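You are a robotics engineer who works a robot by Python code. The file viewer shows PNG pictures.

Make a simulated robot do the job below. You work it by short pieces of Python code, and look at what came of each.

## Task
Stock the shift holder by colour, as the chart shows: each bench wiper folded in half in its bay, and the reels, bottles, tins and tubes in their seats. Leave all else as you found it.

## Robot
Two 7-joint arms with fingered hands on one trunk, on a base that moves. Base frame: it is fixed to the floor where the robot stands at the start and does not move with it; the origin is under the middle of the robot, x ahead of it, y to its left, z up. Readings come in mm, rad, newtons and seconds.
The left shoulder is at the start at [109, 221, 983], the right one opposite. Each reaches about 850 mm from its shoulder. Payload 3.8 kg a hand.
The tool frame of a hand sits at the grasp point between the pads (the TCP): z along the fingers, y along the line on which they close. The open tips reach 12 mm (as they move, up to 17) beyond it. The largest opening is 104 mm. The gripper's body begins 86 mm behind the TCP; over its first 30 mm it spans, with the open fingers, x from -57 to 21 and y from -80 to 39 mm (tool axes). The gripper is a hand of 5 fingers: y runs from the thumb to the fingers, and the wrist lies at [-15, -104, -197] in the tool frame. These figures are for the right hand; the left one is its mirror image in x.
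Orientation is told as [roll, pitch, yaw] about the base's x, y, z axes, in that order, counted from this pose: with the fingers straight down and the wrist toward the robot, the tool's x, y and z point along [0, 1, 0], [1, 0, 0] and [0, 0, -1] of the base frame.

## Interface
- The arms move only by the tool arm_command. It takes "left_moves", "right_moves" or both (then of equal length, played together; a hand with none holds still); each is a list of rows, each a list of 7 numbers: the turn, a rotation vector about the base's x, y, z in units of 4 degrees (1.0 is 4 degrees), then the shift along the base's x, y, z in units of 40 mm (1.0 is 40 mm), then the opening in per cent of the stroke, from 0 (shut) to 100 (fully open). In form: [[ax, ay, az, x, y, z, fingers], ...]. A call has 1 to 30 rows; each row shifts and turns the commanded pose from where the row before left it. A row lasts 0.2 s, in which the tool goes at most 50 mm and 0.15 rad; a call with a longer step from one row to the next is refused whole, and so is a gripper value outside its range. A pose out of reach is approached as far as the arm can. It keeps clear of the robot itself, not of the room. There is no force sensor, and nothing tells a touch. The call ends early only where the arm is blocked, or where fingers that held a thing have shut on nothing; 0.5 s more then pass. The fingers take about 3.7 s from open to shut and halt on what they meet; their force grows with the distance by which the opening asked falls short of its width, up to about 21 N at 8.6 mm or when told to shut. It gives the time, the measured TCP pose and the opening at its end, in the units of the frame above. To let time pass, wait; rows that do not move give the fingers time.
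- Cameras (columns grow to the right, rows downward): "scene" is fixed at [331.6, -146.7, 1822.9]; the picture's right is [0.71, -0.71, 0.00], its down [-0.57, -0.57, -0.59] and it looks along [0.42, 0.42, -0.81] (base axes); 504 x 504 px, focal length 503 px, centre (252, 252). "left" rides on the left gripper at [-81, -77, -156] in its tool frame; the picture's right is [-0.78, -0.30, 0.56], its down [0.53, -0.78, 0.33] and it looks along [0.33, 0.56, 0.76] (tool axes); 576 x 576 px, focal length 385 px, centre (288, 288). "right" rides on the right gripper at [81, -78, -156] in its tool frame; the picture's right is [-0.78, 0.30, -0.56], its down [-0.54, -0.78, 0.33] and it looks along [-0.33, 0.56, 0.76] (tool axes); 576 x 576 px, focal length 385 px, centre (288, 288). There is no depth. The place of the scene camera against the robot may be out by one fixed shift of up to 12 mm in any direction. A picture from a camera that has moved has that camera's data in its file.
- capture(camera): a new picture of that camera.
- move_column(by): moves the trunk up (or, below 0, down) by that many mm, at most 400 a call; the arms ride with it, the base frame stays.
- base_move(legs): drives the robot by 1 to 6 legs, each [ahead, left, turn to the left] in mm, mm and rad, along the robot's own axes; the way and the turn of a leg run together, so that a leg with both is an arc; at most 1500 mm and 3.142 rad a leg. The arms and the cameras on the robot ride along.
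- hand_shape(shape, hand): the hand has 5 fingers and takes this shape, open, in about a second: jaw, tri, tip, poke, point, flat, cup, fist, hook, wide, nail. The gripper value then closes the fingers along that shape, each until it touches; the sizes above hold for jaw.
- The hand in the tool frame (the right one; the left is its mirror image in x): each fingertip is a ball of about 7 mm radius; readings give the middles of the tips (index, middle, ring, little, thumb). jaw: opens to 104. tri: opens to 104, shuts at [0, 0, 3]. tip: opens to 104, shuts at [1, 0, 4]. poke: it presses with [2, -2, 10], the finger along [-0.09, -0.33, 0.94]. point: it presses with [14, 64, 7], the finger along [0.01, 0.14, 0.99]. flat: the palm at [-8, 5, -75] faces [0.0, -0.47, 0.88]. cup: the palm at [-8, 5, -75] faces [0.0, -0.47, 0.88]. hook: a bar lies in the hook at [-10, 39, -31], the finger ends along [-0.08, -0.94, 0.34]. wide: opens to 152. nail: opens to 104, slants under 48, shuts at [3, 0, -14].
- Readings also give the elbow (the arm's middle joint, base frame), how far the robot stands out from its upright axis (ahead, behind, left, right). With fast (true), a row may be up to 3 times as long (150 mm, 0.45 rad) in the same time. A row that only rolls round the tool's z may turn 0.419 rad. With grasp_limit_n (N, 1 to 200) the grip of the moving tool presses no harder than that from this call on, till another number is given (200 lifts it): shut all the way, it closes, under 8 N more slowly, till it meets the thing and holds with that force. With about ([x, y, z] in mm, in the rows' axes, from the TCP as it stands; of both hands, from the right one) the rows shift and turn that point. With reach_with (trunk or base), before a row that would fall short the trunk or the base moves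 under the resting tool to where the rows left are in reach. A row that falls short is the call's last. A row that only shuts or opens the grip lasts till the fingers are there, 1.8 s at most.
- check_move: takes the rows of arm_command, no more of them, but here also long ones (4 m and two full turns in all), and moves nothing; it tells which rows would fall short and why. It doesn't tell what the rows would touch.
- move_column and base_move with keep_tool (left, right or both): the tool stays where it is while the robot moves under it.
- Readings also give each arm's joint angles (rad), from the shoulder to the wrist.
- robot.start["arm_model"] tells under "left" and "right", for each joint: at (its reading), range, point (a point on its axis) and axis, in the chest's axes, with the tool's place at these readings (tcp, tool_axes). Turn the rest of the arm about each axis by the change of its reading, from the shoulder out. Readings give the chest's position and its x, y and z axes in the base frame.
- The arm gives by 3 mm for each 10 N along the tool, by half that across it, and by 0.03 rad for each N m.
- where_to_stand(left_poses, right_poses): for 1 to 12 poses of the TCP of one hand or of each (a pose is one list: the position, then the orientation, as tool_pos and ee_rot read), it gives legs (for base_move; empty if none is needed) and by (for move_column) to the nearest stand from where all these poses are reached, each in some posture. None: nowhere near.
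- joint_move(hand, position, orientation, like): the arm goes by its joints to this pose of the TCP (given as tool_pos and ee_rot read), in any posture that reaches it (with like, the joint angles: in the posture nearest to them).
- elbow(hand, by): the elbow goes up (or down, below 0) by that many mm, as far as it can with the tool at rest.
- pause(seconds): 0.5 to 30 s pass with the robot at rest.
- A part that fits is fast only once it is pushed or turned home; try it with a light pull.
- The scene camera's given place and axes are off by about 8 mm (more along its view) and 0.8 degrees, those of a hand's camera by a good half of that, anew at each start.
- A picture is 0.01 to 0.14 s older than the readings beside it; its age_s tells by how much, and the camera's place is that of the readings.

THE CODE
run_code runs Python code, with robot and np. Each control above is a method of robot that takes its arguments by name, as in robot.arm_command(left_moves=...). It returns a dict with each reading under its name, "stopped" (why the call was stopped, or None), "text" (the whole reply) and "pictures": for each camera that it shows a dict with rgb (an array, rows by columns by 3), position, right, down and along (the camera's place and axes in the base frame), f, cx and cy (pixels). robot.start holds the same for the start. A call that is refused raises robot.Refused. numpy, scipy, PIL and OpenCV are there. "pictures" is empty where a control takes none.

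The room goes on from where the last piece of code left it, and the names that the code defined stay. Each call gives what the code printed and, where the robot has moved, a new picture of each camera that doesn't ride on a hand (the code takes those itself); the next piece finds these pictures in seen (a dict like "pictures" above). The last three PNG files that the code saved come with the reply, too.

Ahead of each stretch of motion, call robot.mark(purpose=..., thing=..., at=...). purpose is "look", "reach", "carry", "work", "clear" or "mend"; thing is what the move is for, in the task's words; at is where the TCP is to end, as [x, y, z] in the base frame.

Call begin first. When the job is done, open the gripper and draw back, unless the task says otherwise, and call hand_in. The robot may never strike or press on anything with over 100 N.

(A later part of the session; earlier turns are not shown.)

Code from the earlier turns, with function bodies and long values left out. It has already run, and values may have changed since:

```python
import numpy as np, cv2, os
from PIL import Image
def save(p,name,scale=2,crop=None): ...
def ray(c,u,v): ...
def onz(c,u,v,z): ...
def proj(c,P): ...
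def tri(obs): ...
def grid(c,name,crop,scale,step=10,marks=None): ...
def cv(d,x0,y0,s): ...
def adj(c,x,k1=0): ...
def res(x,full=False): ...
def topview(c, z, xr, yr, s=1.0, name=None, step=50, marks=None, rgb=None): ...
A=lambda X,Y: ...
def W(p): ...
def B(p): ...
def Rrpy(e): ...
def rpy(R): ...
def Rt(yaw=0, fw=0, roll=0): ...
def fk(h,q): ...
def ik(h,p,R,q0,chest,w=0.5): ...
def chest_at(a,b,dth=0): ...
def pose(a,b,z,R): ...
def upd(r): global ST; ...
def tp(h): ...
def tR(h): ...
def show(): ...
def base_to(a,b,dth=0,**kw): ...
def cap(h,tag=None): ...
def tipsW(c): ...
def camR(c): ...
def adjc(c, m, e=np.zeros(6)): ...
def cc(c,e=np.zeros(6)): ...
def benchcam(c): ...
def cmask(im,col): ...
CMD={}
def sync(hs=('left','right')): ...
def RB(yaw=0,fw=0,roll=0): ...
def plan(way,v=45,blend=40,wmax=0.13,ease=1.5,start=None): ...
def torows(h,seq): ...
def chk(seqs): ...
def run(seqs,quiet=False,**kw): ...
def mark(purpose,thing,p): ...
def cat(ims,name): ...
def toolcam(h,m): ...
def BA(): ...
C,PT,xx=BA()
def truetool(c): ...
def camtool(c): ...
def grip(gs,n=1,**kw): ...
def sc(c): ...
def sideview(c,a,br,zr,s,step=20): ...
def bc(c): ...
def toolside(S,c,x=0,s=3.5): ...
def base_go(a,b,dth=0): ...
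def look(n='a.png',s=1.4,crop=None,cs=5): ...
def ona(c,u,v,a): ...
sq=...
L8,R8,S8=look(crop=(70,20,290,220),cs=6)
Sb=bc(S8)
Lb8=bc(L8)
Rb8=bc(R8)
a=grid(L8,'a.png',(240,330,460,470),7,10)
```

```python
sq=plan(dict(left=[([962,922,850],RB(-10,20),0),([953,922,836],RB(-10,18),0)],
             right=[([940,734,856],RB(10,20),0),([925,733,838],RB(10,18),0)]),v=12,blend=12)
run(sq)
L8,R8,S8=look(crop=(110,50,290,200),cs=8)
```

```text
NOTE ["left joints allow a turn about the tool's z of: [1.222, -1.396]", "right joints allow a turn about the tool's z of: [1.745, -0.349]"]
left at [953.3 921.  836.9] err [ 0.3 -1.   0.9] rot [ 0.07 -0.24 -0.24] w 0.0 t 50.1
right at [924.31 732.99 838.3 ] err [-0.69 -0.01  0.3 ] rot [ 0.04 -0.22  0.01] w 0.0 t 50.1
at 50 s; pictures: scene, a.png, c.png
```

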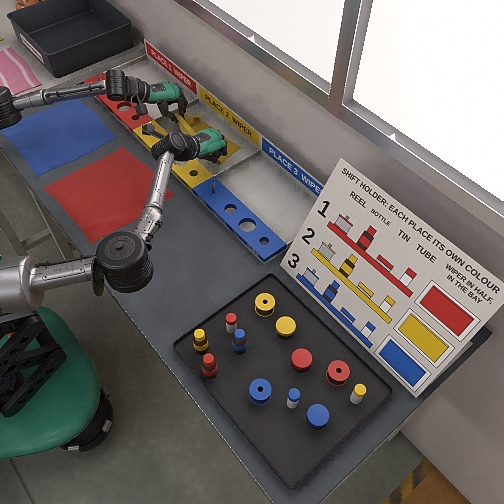

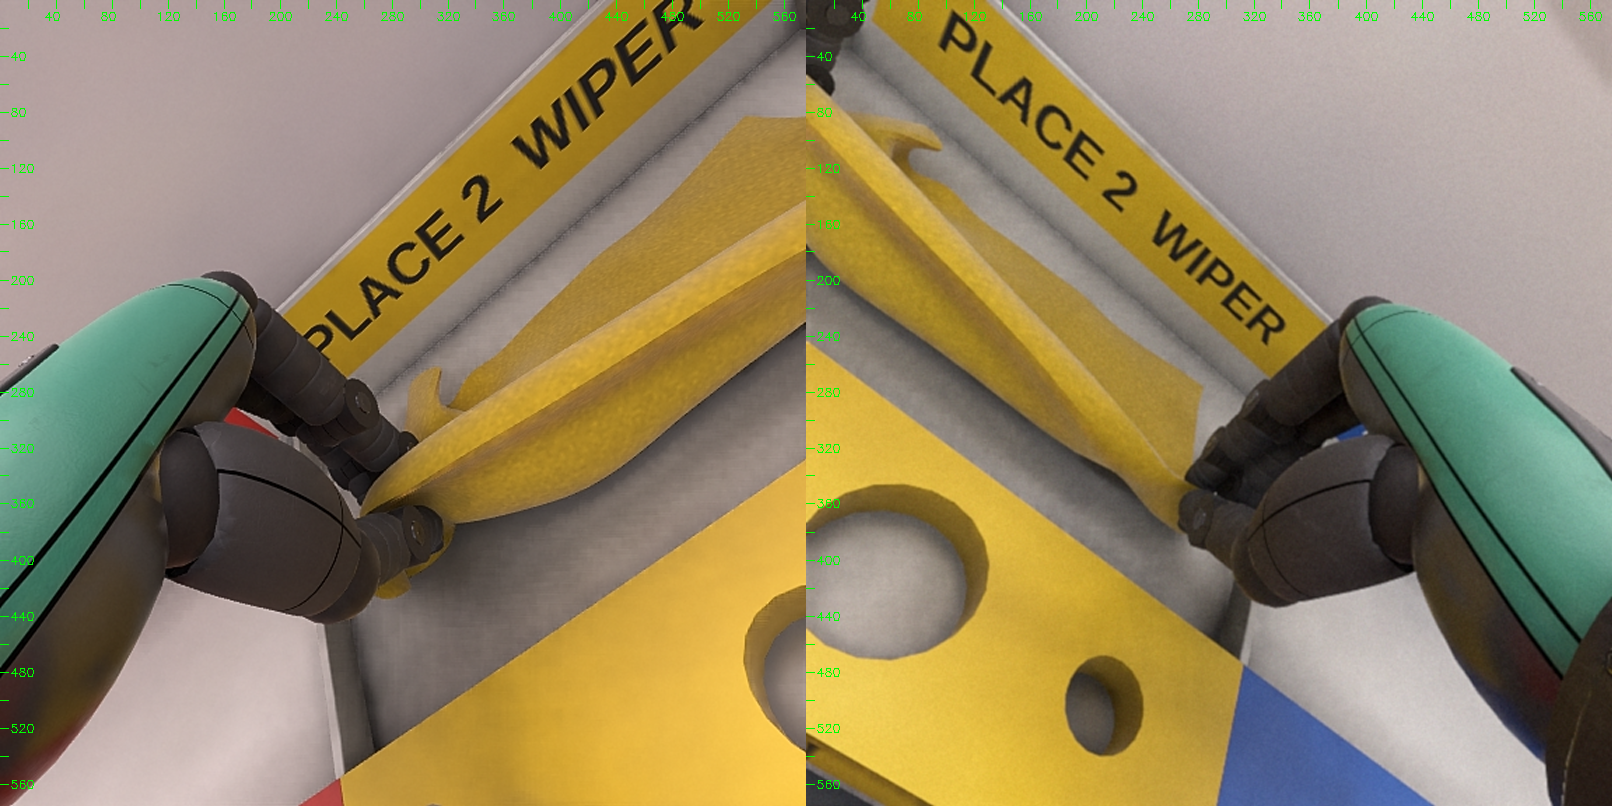

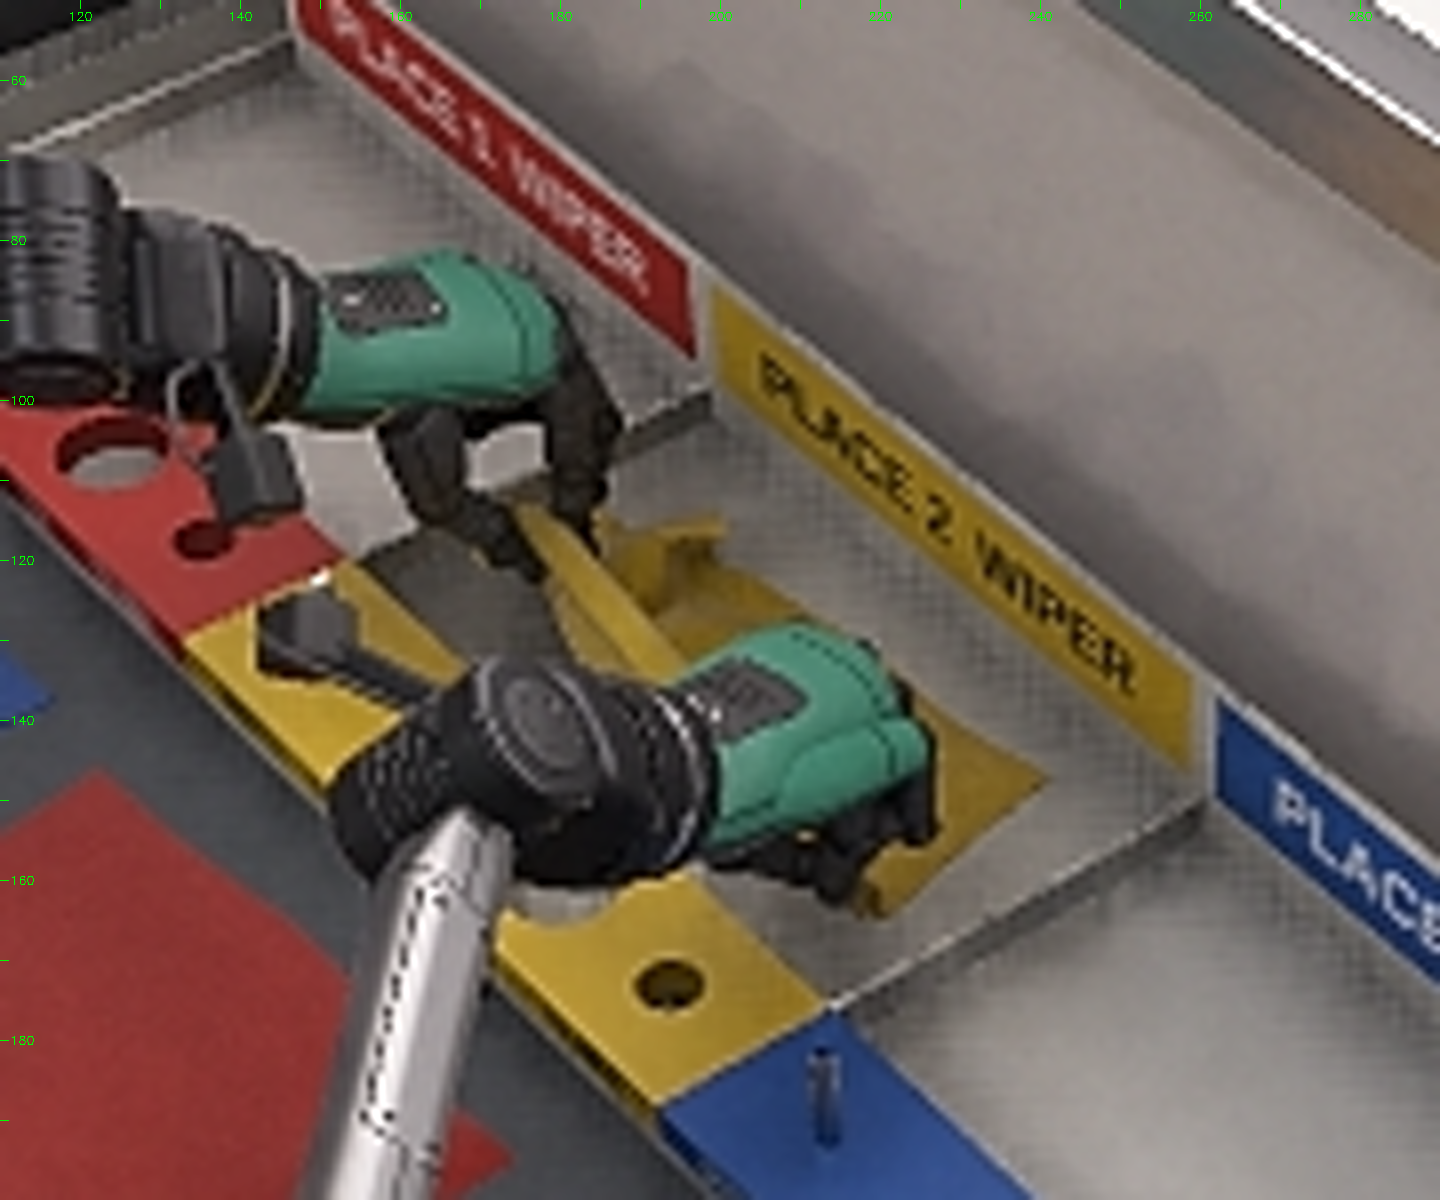

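```python
def tops(cs,z,ar,br,s,name='a.png',step=20,vert=True):
    ims=[]
    for c in cs:
        topview(bc(c),z,ar,br,s,name,step=step); ims.append(np.array(Image.open(name)))
    Image.fromarray(np.vstack(ims) if vert else np.hstack(ims)).save(name)
tops([L8,R8,S8],807,(870,1070),(670,1000),2.7)
```

```text
at 50 s; pictures: a.png
```

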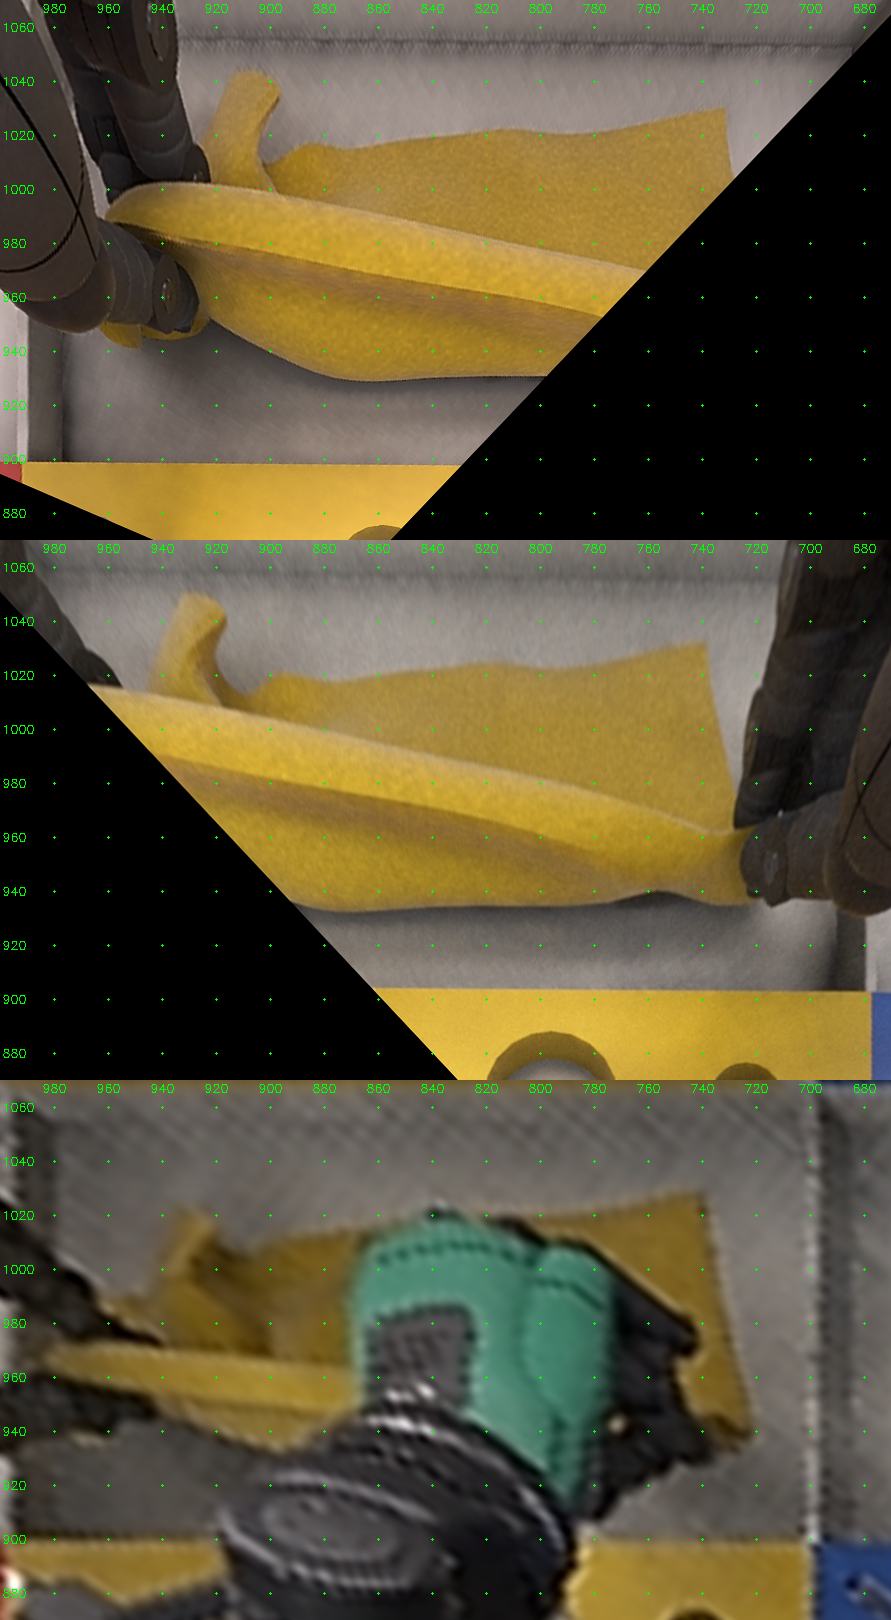

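```python
SPH=[((81,-80,-160),22),((55,-78,-165),12),((30,-75,-165),12),((-15,-104,-197),50),((-15,-70,-150),42),((-15,-25,-110),36),((-15,10,-85),33),((0,-25,-50),16),((0,25,-35),16)]
def hs(h,p,R):
    off=np.array([0,4,0]) if h=='left' else np.array([0,-5,0])
    return np.array([p+off+R@(np.array(c)*([-1,1,1] if h=='left' else 1)) for c,r in SPH]),np.array([r for c,r in SPH])
def gap(l,r):
    a,ra=hs('left',l[0],l[1]);b,rb=hs('right',r[0],r[1]); D=np.linalg.norm(a[:,None]-b[None],axis=2)-ra[:,None]-rb[None]
    return D.min().round(1),np.unravel_index(D.argmin(),D.shape)
print('now',gap(CMD['left'],CMD['right']))
for lr,rr,ly,ry in((28,15,-8,10),(25,10,-8,10),(25,18,-5,10),(28,20,-5,8),(20,5,-8,12)):
    sq=plan(dict(left=[([990,922,872],RB(ly,22,lr*.6),0),([1030,922,899],RB(ly,24,lr),0),([1020,922,885],None,0),([995,922,872],None,0),([962,922,832],RB(ly,18,lr),0)],
             right=[([975,735,895],RB(ry,22,rr*.6),0),([1030,735,936],RB(ry,24,rr),0),([1018,735,923],None,0),([985,735,908],None,0),([923,735,832],RB(ry,18,rr),0)]),v=16,blend=10)
    print(lr,rr,ly,ry,min(gap(a,b)[0] for a,b in zip(sq['left'],sq['right'])))
    r=robot.check_move(**{h+'_moves':torows(h,s) for h,s in sq.items()}); print(len(sq['left']),r['text'].split('\n')[0])
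```

```text
now (np.float64(42.7), (np.int64(0), np.int64(0)))
28 15 -8 10 35.9
20 every row is in reach
25 10 -8 10 32.6
20 every row is in reach
25 18 -5 10 37.4
20 every row is in reach
28 20 -5 8 35.4
20 every row is in reach
20 5 -8 12 32.1
20 every row is in reach
at 50 s; pictures: scene
```

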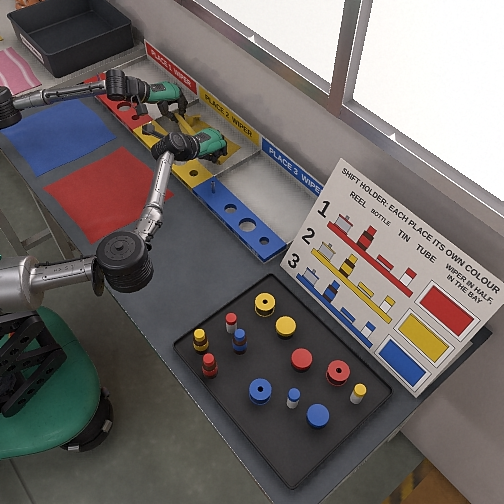

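```python
lr,rr,ly,ry=27,8,-6,10
sq=plan(dict(left=[([988,922,876],RB(ly,22,lr*.6),0),([1030,922,900],RB(ly,24,lr),0)],
             right=[([972,735,900],RB(ry,22,rr*.6),0),([1030,735,937],RB(ry,24,rr),0)]),v=18,blend=25)
print(min(gap(a,b)[0] for a,b in zip(sq['left'],sq['right'])))
mark('mend','yellow wiper',[1030,922,900])
run(sq)
L8,R8,S8=look(crop=(110,30,290,180),cs=8)
```

```text
28.2
NOTE ["left joints allow a turn about the tool's z of: [0.524, -0.175]", "right joints allow a turn about the tool's z of: [0.698, 0.0]"]
left at [1029.11  921.05  901.2 ] err [-0.89 -0.95  1.2 ] rot [-0.03 -0.18 -0.04] w 0.0 t 52.6
right at [1029.58  734.8   937.8 ] err [-0.42 -0.2   0.8 ] rot [0.12 0.01 0.06] w 0.0 t 52.6
at 53 s; pictures: scene, a.png, c.png
```

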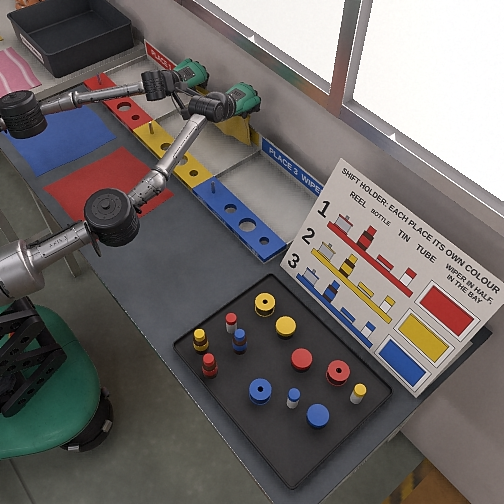

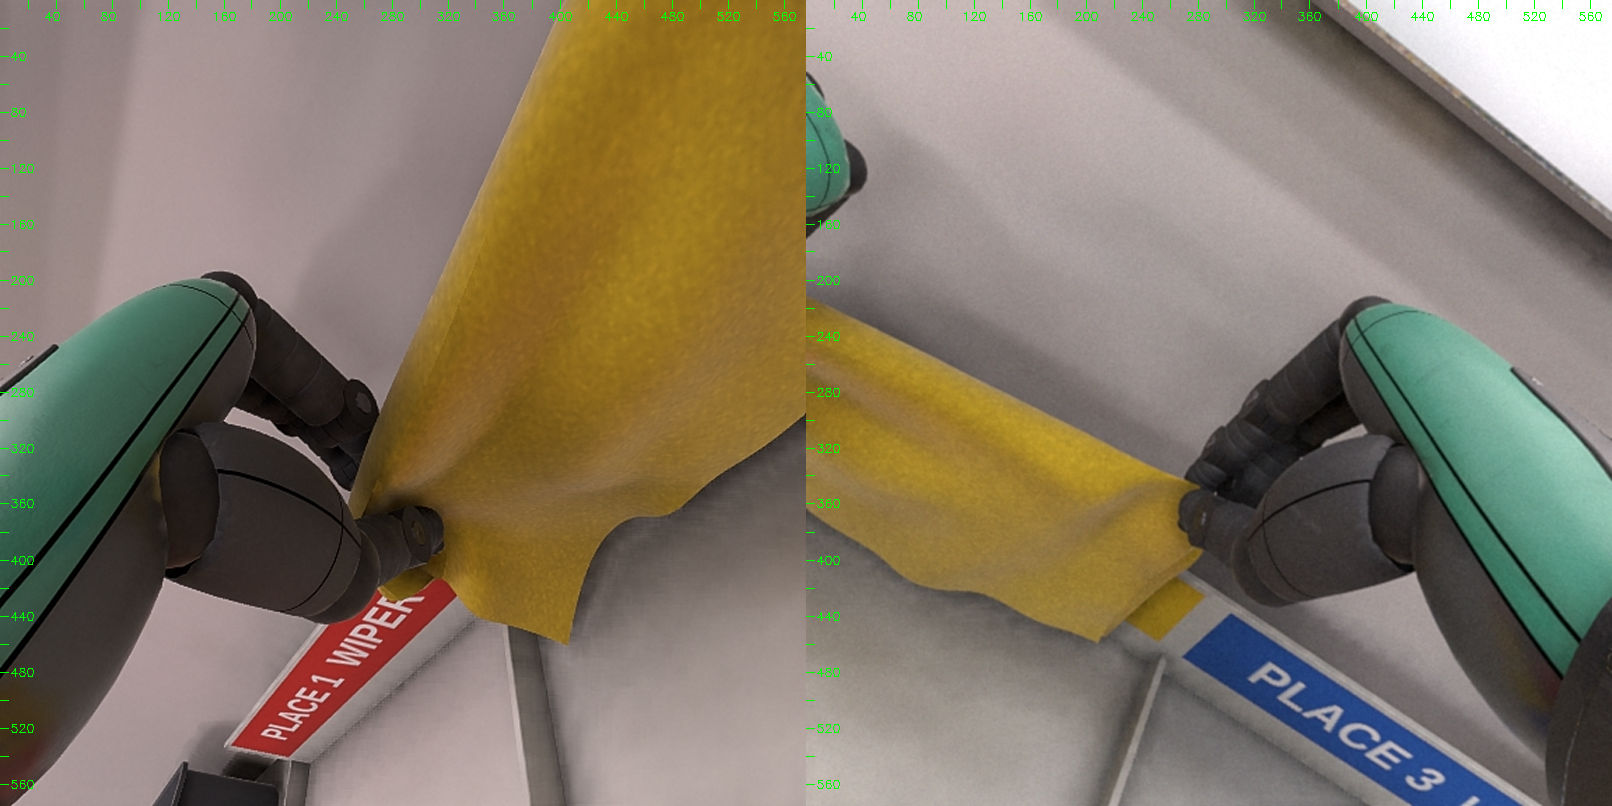

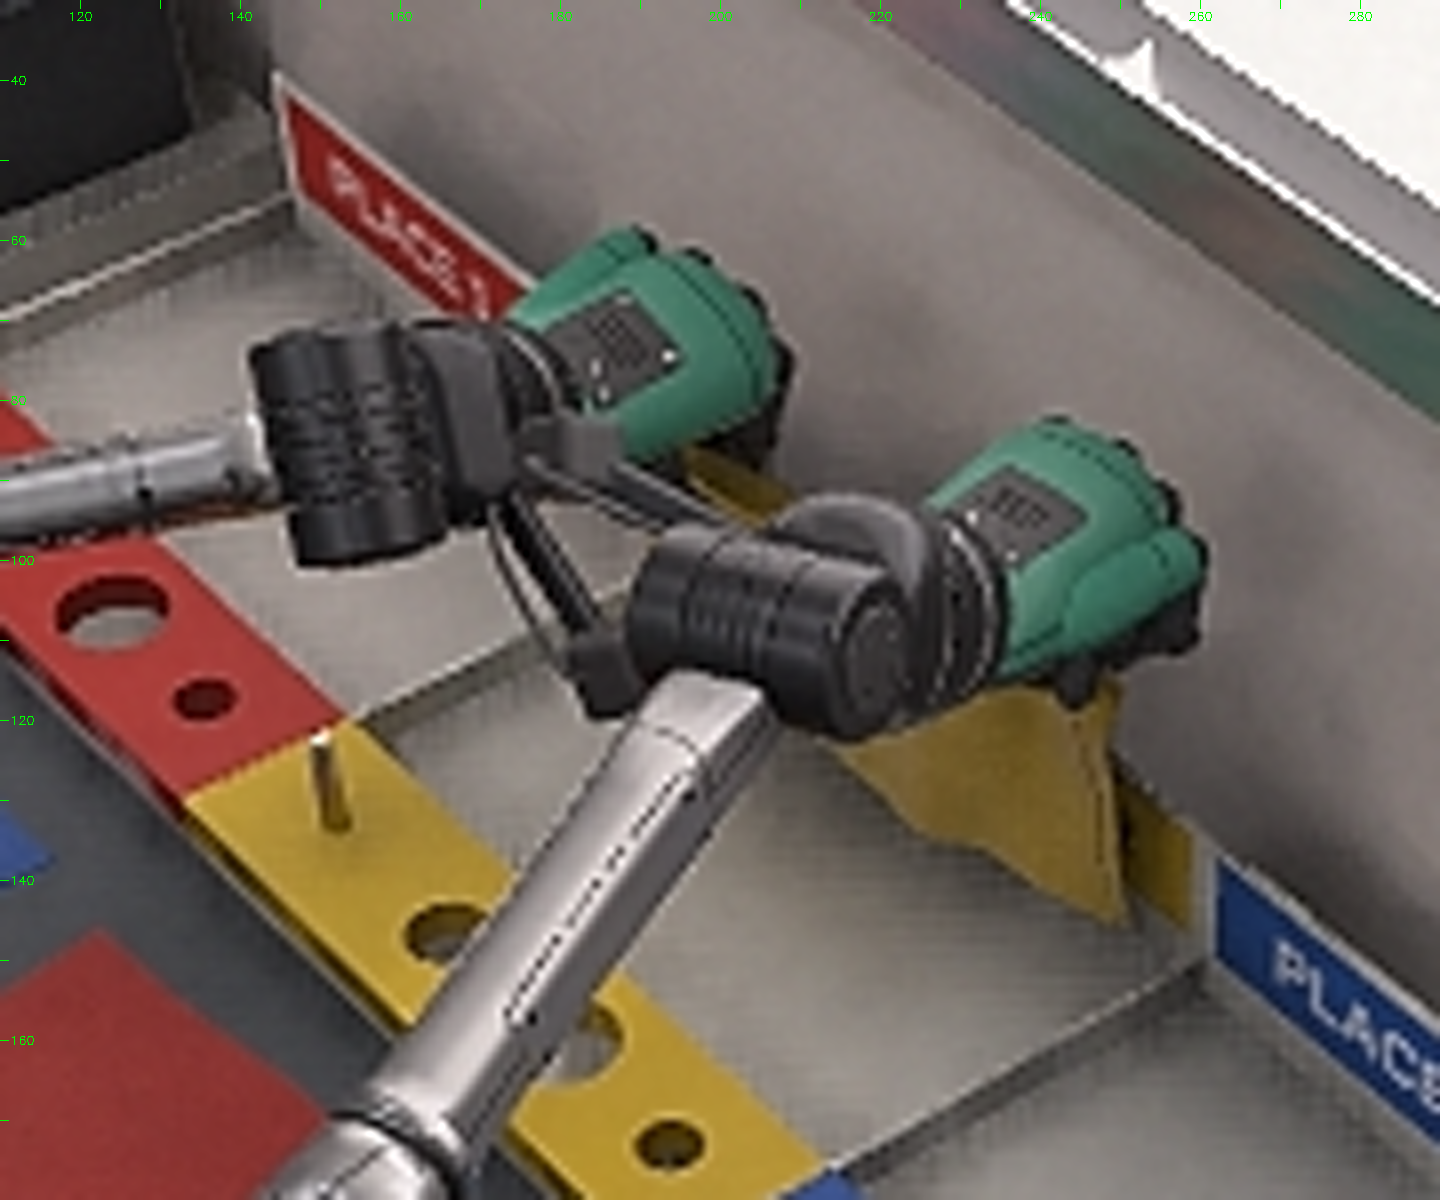

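```python
Sb=bc(S8);Lb8=bc(L8);Rb8=bc(R8)
print(tri([(Sb,250.3,145.6),(Rb8,210,458.6)]))
print(tri([(Sb,925/8+110,830/8+30),(Rb8,(920-806)/1.4,585/1.4)]))
for a in (1010,1020,1030,1040,1050): print(a,ona(Lb8,568/1.4,645/1.4,a),ona(Lb8,620/1.4,520/1.4,a),ona(Lb8,670/1.4,516/1.4,a),ona(Lb8,800/1.4,418/1.4,a))
a=grid(L8,'a.png',(240,300,576,480),4.5,10)
Image.fromarray((255*(a/255.)**0.7).astype('u1')).save('a.png')
```

```text
(array([1046.14,  721.8 ,  815.62]), [array([-0.2,  0.2]), array([ 0.6, -1. ])])
(array([1023.51,  807.16,  813.99]), [array([-0.1,  0.1]), array([ 0.7, -0.7])])
1010 [1010.    953.45  813.32] [1010.    886.22  844.98] [1010.    877.9   833.42] [1010.    834.46  832.04]
1020 [1020.    967.99  799.82] [1020.    894.43  834.46] [1020.    885.32  821.81] [1020.    837.79  820.31]
1030 [1030.    982.54  786.32] [1030.    902.64  823.94] [1030.    892.74  810.21] [1030.    841.12  808.57]
1040 [1040.    997.08  772.82] [1040.    910.84  813.43] [1040.    900.17  798.6 ] [1040.    844.45  796.84]
1050 [1050.   1011.62  759.32] [1050.    919.05  802.91] [1050.    907.59  787.  ] [1050.    847.78  785.1 ]
at 53 s; pictures: a.png
```

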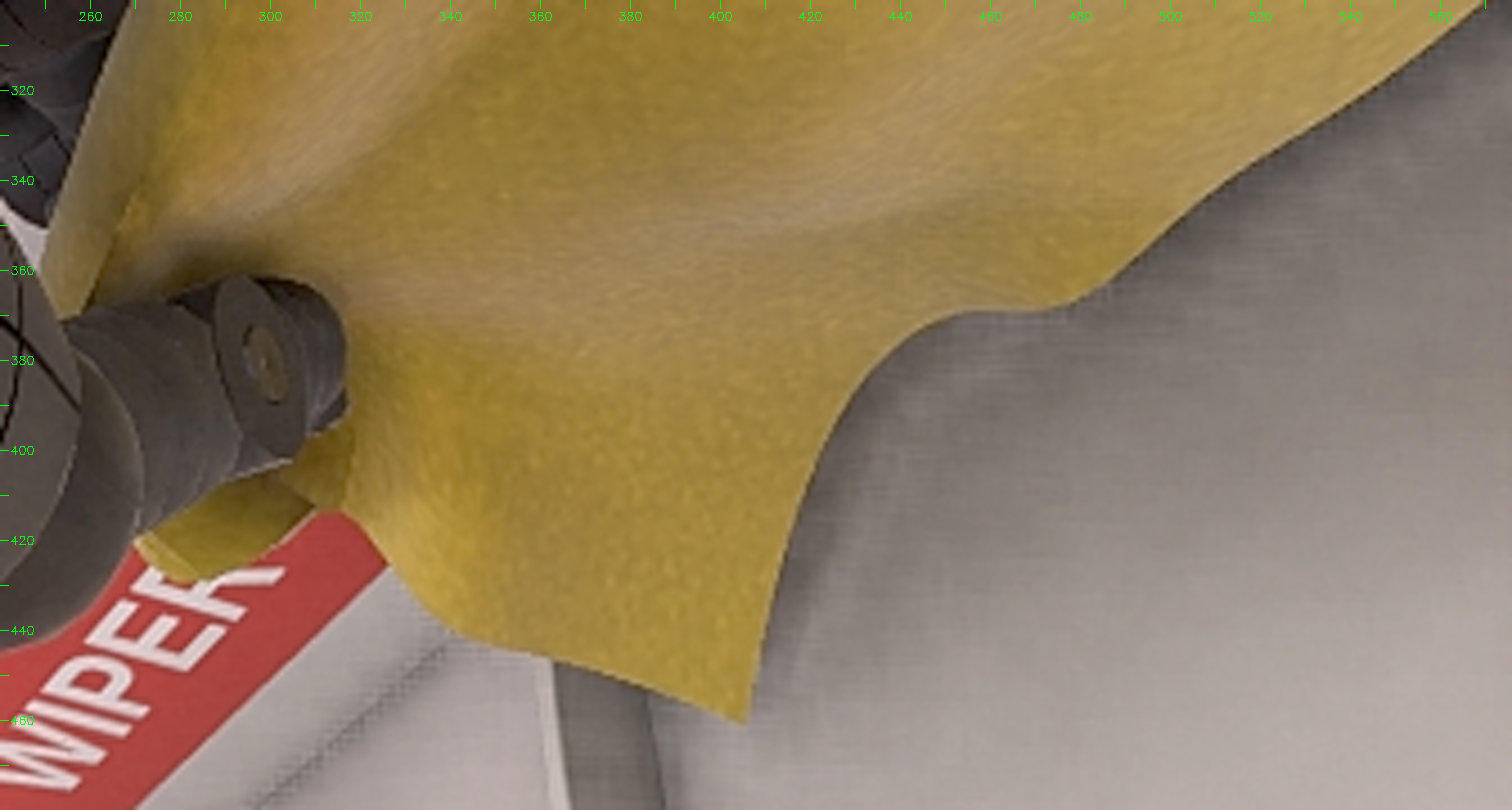

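```python
mark('mend','yellow wiper',[962,922,833])
sq=plan(dict(left=[([1037,922,892],RB(ly,29,lr),0),([1018,922,886],None,0),([998,922,874],RB(ly,28,lr),0),([978,922,853],RB(ly,24,lr),0),([963,922,834],RB(ly,20,lr),0)],
             right=[([1036,734,929],RB(ry,27,rr),0),([1012,734,922],None,0),([982,733,903],RB(ry,26,rr),0),([948,733,868],RB(ry,22,rr),0),([924,733,835],RB(ry,18,rr),0)]),v=[6,12,13,14,12],blend=[3,10,12,12,1])
print(min(gap(a,b)[0] for a,b in zip(sq['left'],sq['right'])))
r=chk(sq)
if 'every row' in r['text']:
    run(sq)
    L8,R8,S8=look(crop=(110,50,290,200),cs=8)
    tops([L8,R8,S8],807,(870,1070),(670,1000),2.7,'b.png')
```

```text
32.7
15 rows: every row is in reach
left fingertips at the last pose, as now bent (base frame): [[1054.0, 811.0, 829.0], [1056.0, 826.0, 837.0], [1024.0, 815.0, 898.0], [1021.0, 824.0, 907.0], [1042.0, 820.0, 828.0]]
right fingertips at the last pose, as now bent (base frame): [[1004.0, 636.0, 834.0], [986.0, 622.0, 832.0], [974.0, 597.0, 893.0], [973.0, 585.0, 896.0], [989.0, 634.0, 833.0]]
NOTE ["left joints allow a turn about the tool's z of: [1.222, -0.873]", "right joints allow a turn about the tool's z of: [1.745, -0.349]"]
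left at [963.35 921.04 834.8 ] err [ 0.35 -0.96  0.8 ] rot [-0.04 -0.22  0.02] w 0.0 t 56.6
right at [923.96 732.45 836.2 ] err [-0.04 -0.55  1.2 ] rot [-0.05 -0.23  0.21] w 0.0 t 56.6
at 57 s; pictures: scene, a.png, c.png, b.png
```

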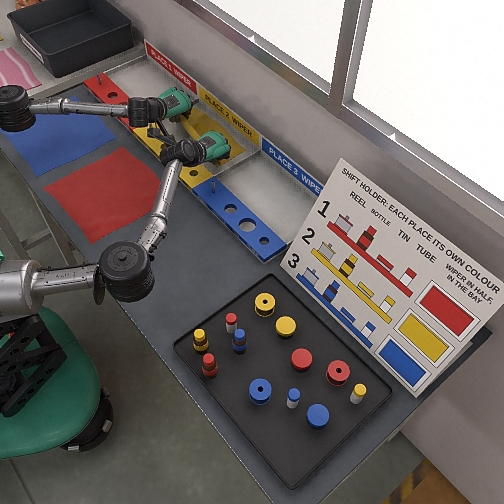

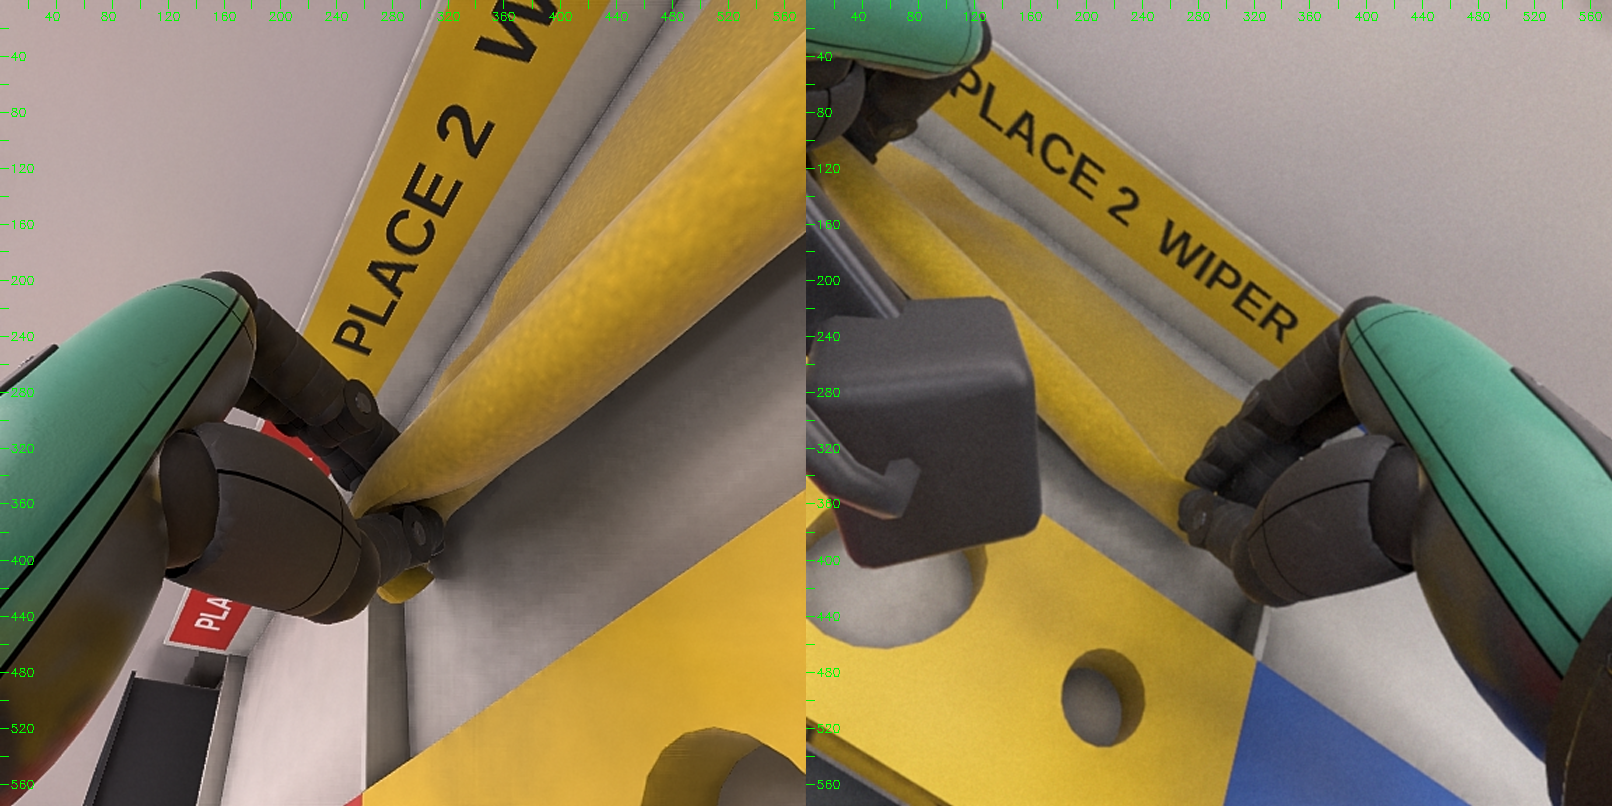

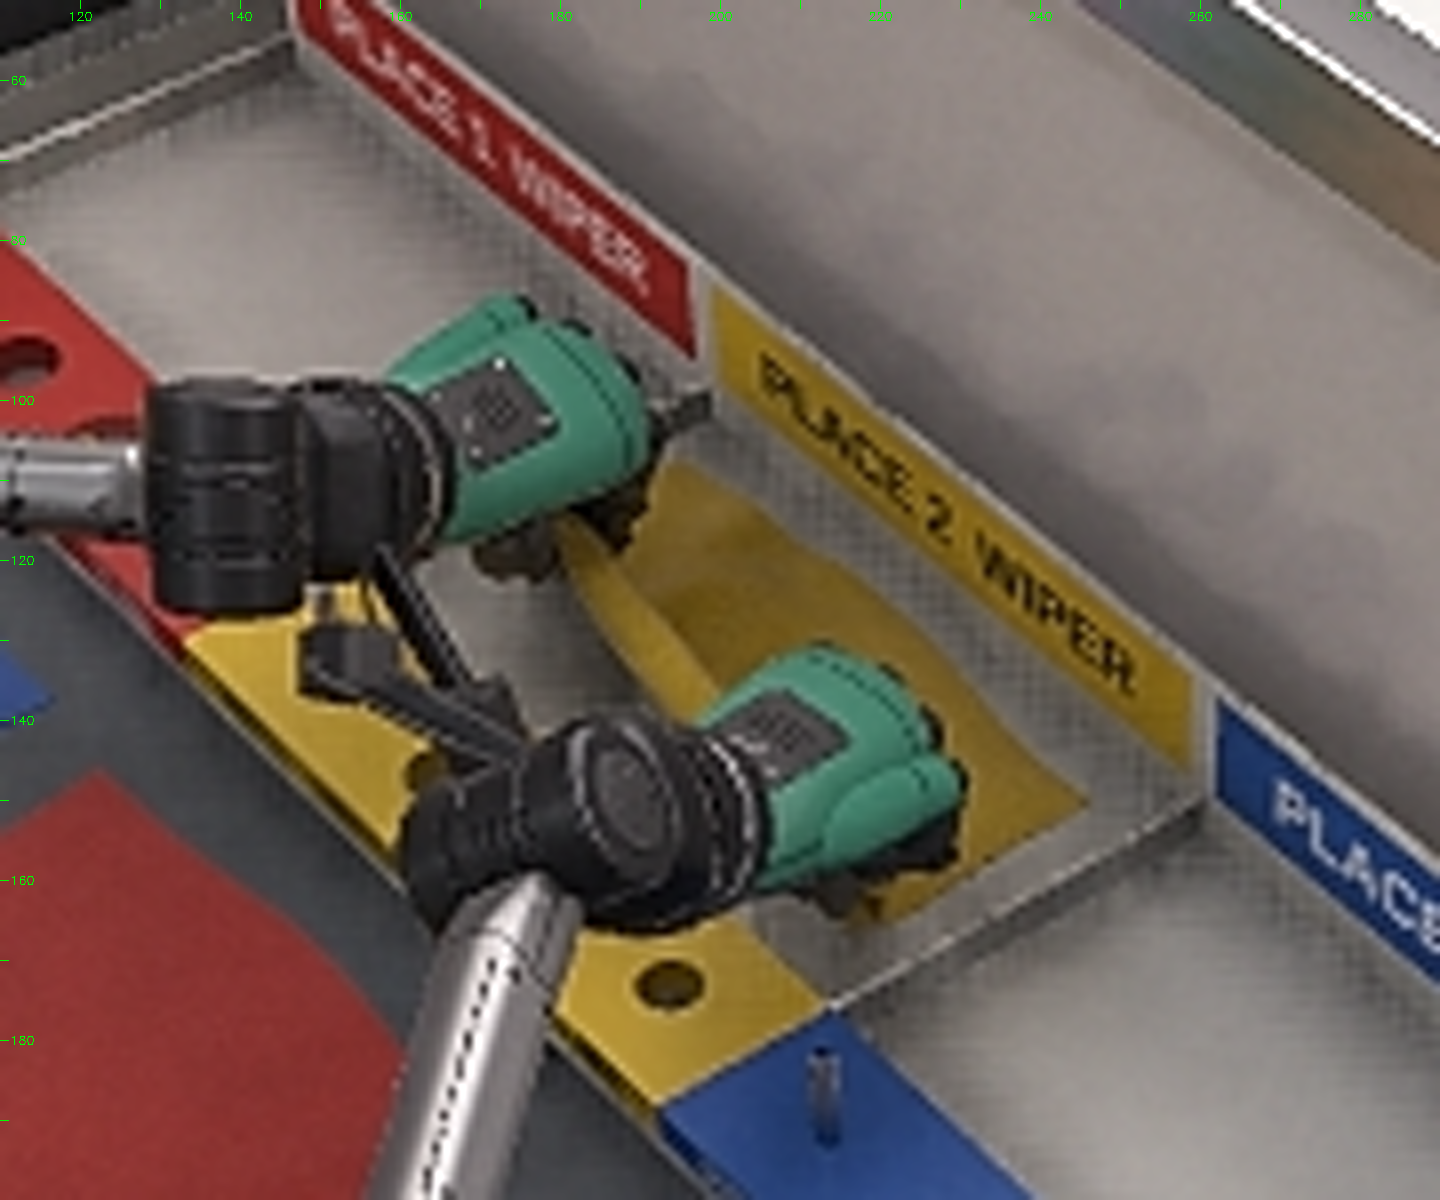

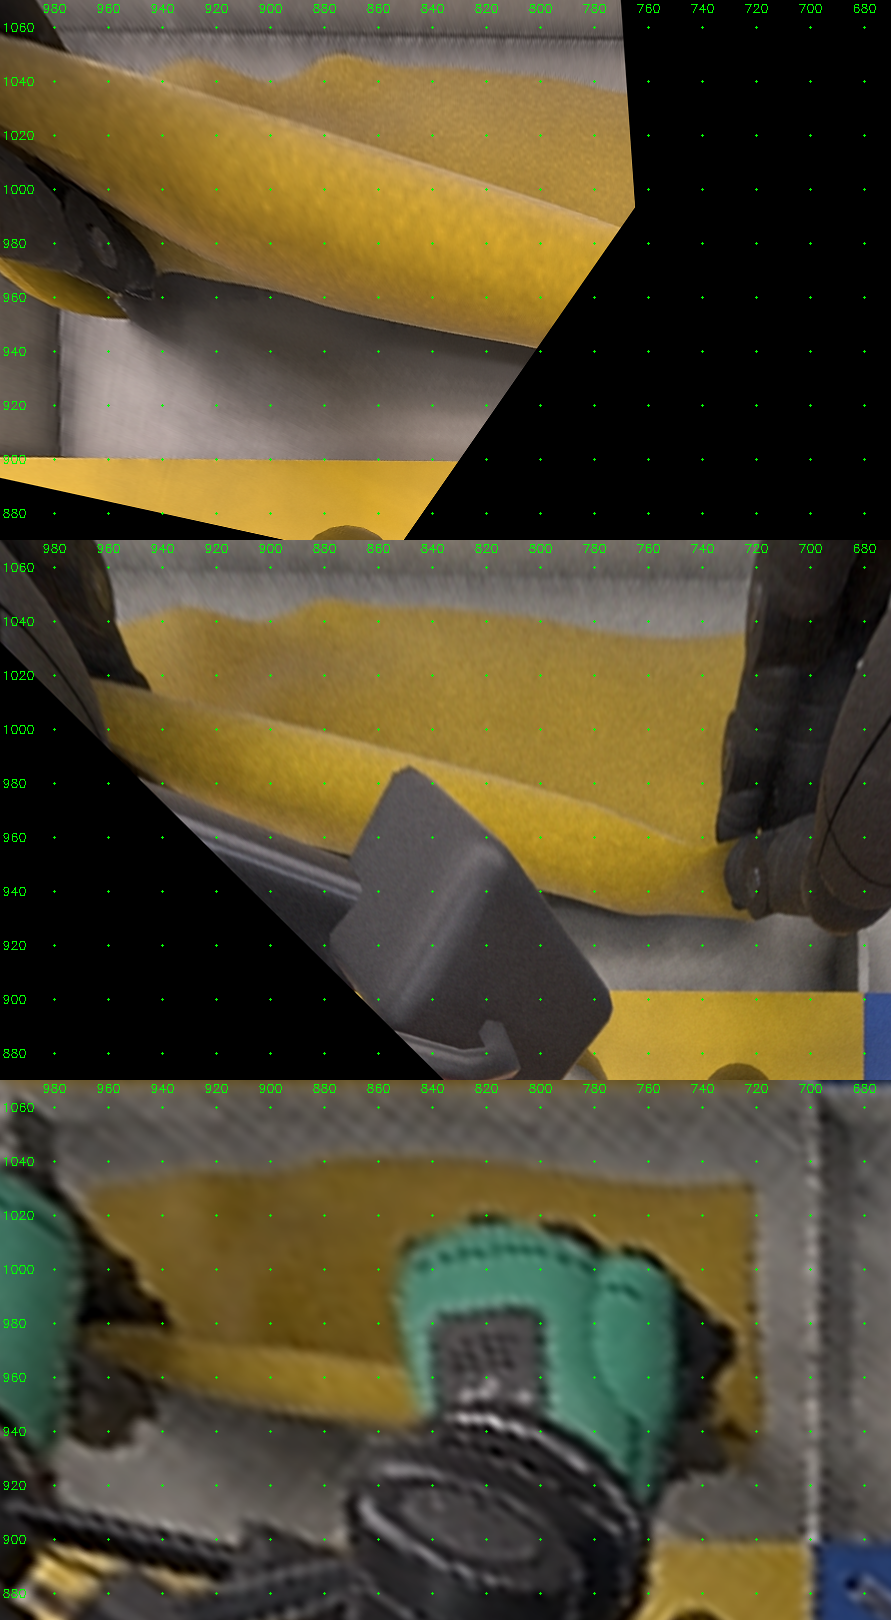

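```python
mark('clear','yellow wiper',[880,935,930])
RL,RR=CMD['left'][1],CMD['right'][1]
n=7
sq=dict(left=[(np.array([963-14*(i/n)**1.5,922,834+2*i/n]),RL,42) for i in range(1,n+1)],right=[(np.array([924,733,835+7*i/n]),RR,30) for i in range(1,n+1)])
st={h:list(sq[h][-1]) for h in sq}
s2=plan(dict(left=[([940,922,885],RB(-6,18,16),50),([880,935,935],RB(-5,8,0),62)],right=[([921,731,885],RB(8,16,4),45),([880,727,935],RB(5,8,0),62)]),v=[14,25],blend=25,start=st)
sq={h:sq[h]+s2[h] for h in sq}
print(min(gap(a,b)[0] for a,b in zip(sq['left'],sq['right'])))
run(sq)
L9,R9,S9=look(crop=(110,50,290,200),cs=8)
tops([L9,R9,S9],807,(870,1070),(670,1000),2.7,'b.png')
```

```text
11.7
NOTE ["left joints allow a turn about the tool's z of: [1.396, -1.571]", "right joints allow a turn about the tool's z of: [1.571, -0.349]"]
left at [879.28 933.81 935.5 ] err [-0.72 -1.19  0.5 ] rot [0.07 0.2  0.06] w 63.8 t 60.2
right at [879.71 726.74 935.1 ] err [-0.29 -0.26  0.1 ] rot [ 0.03 -0.31  0.14] w 64.0 t 60.2
at 60 s; pictures: scene, a.png, c.png, b.png
```

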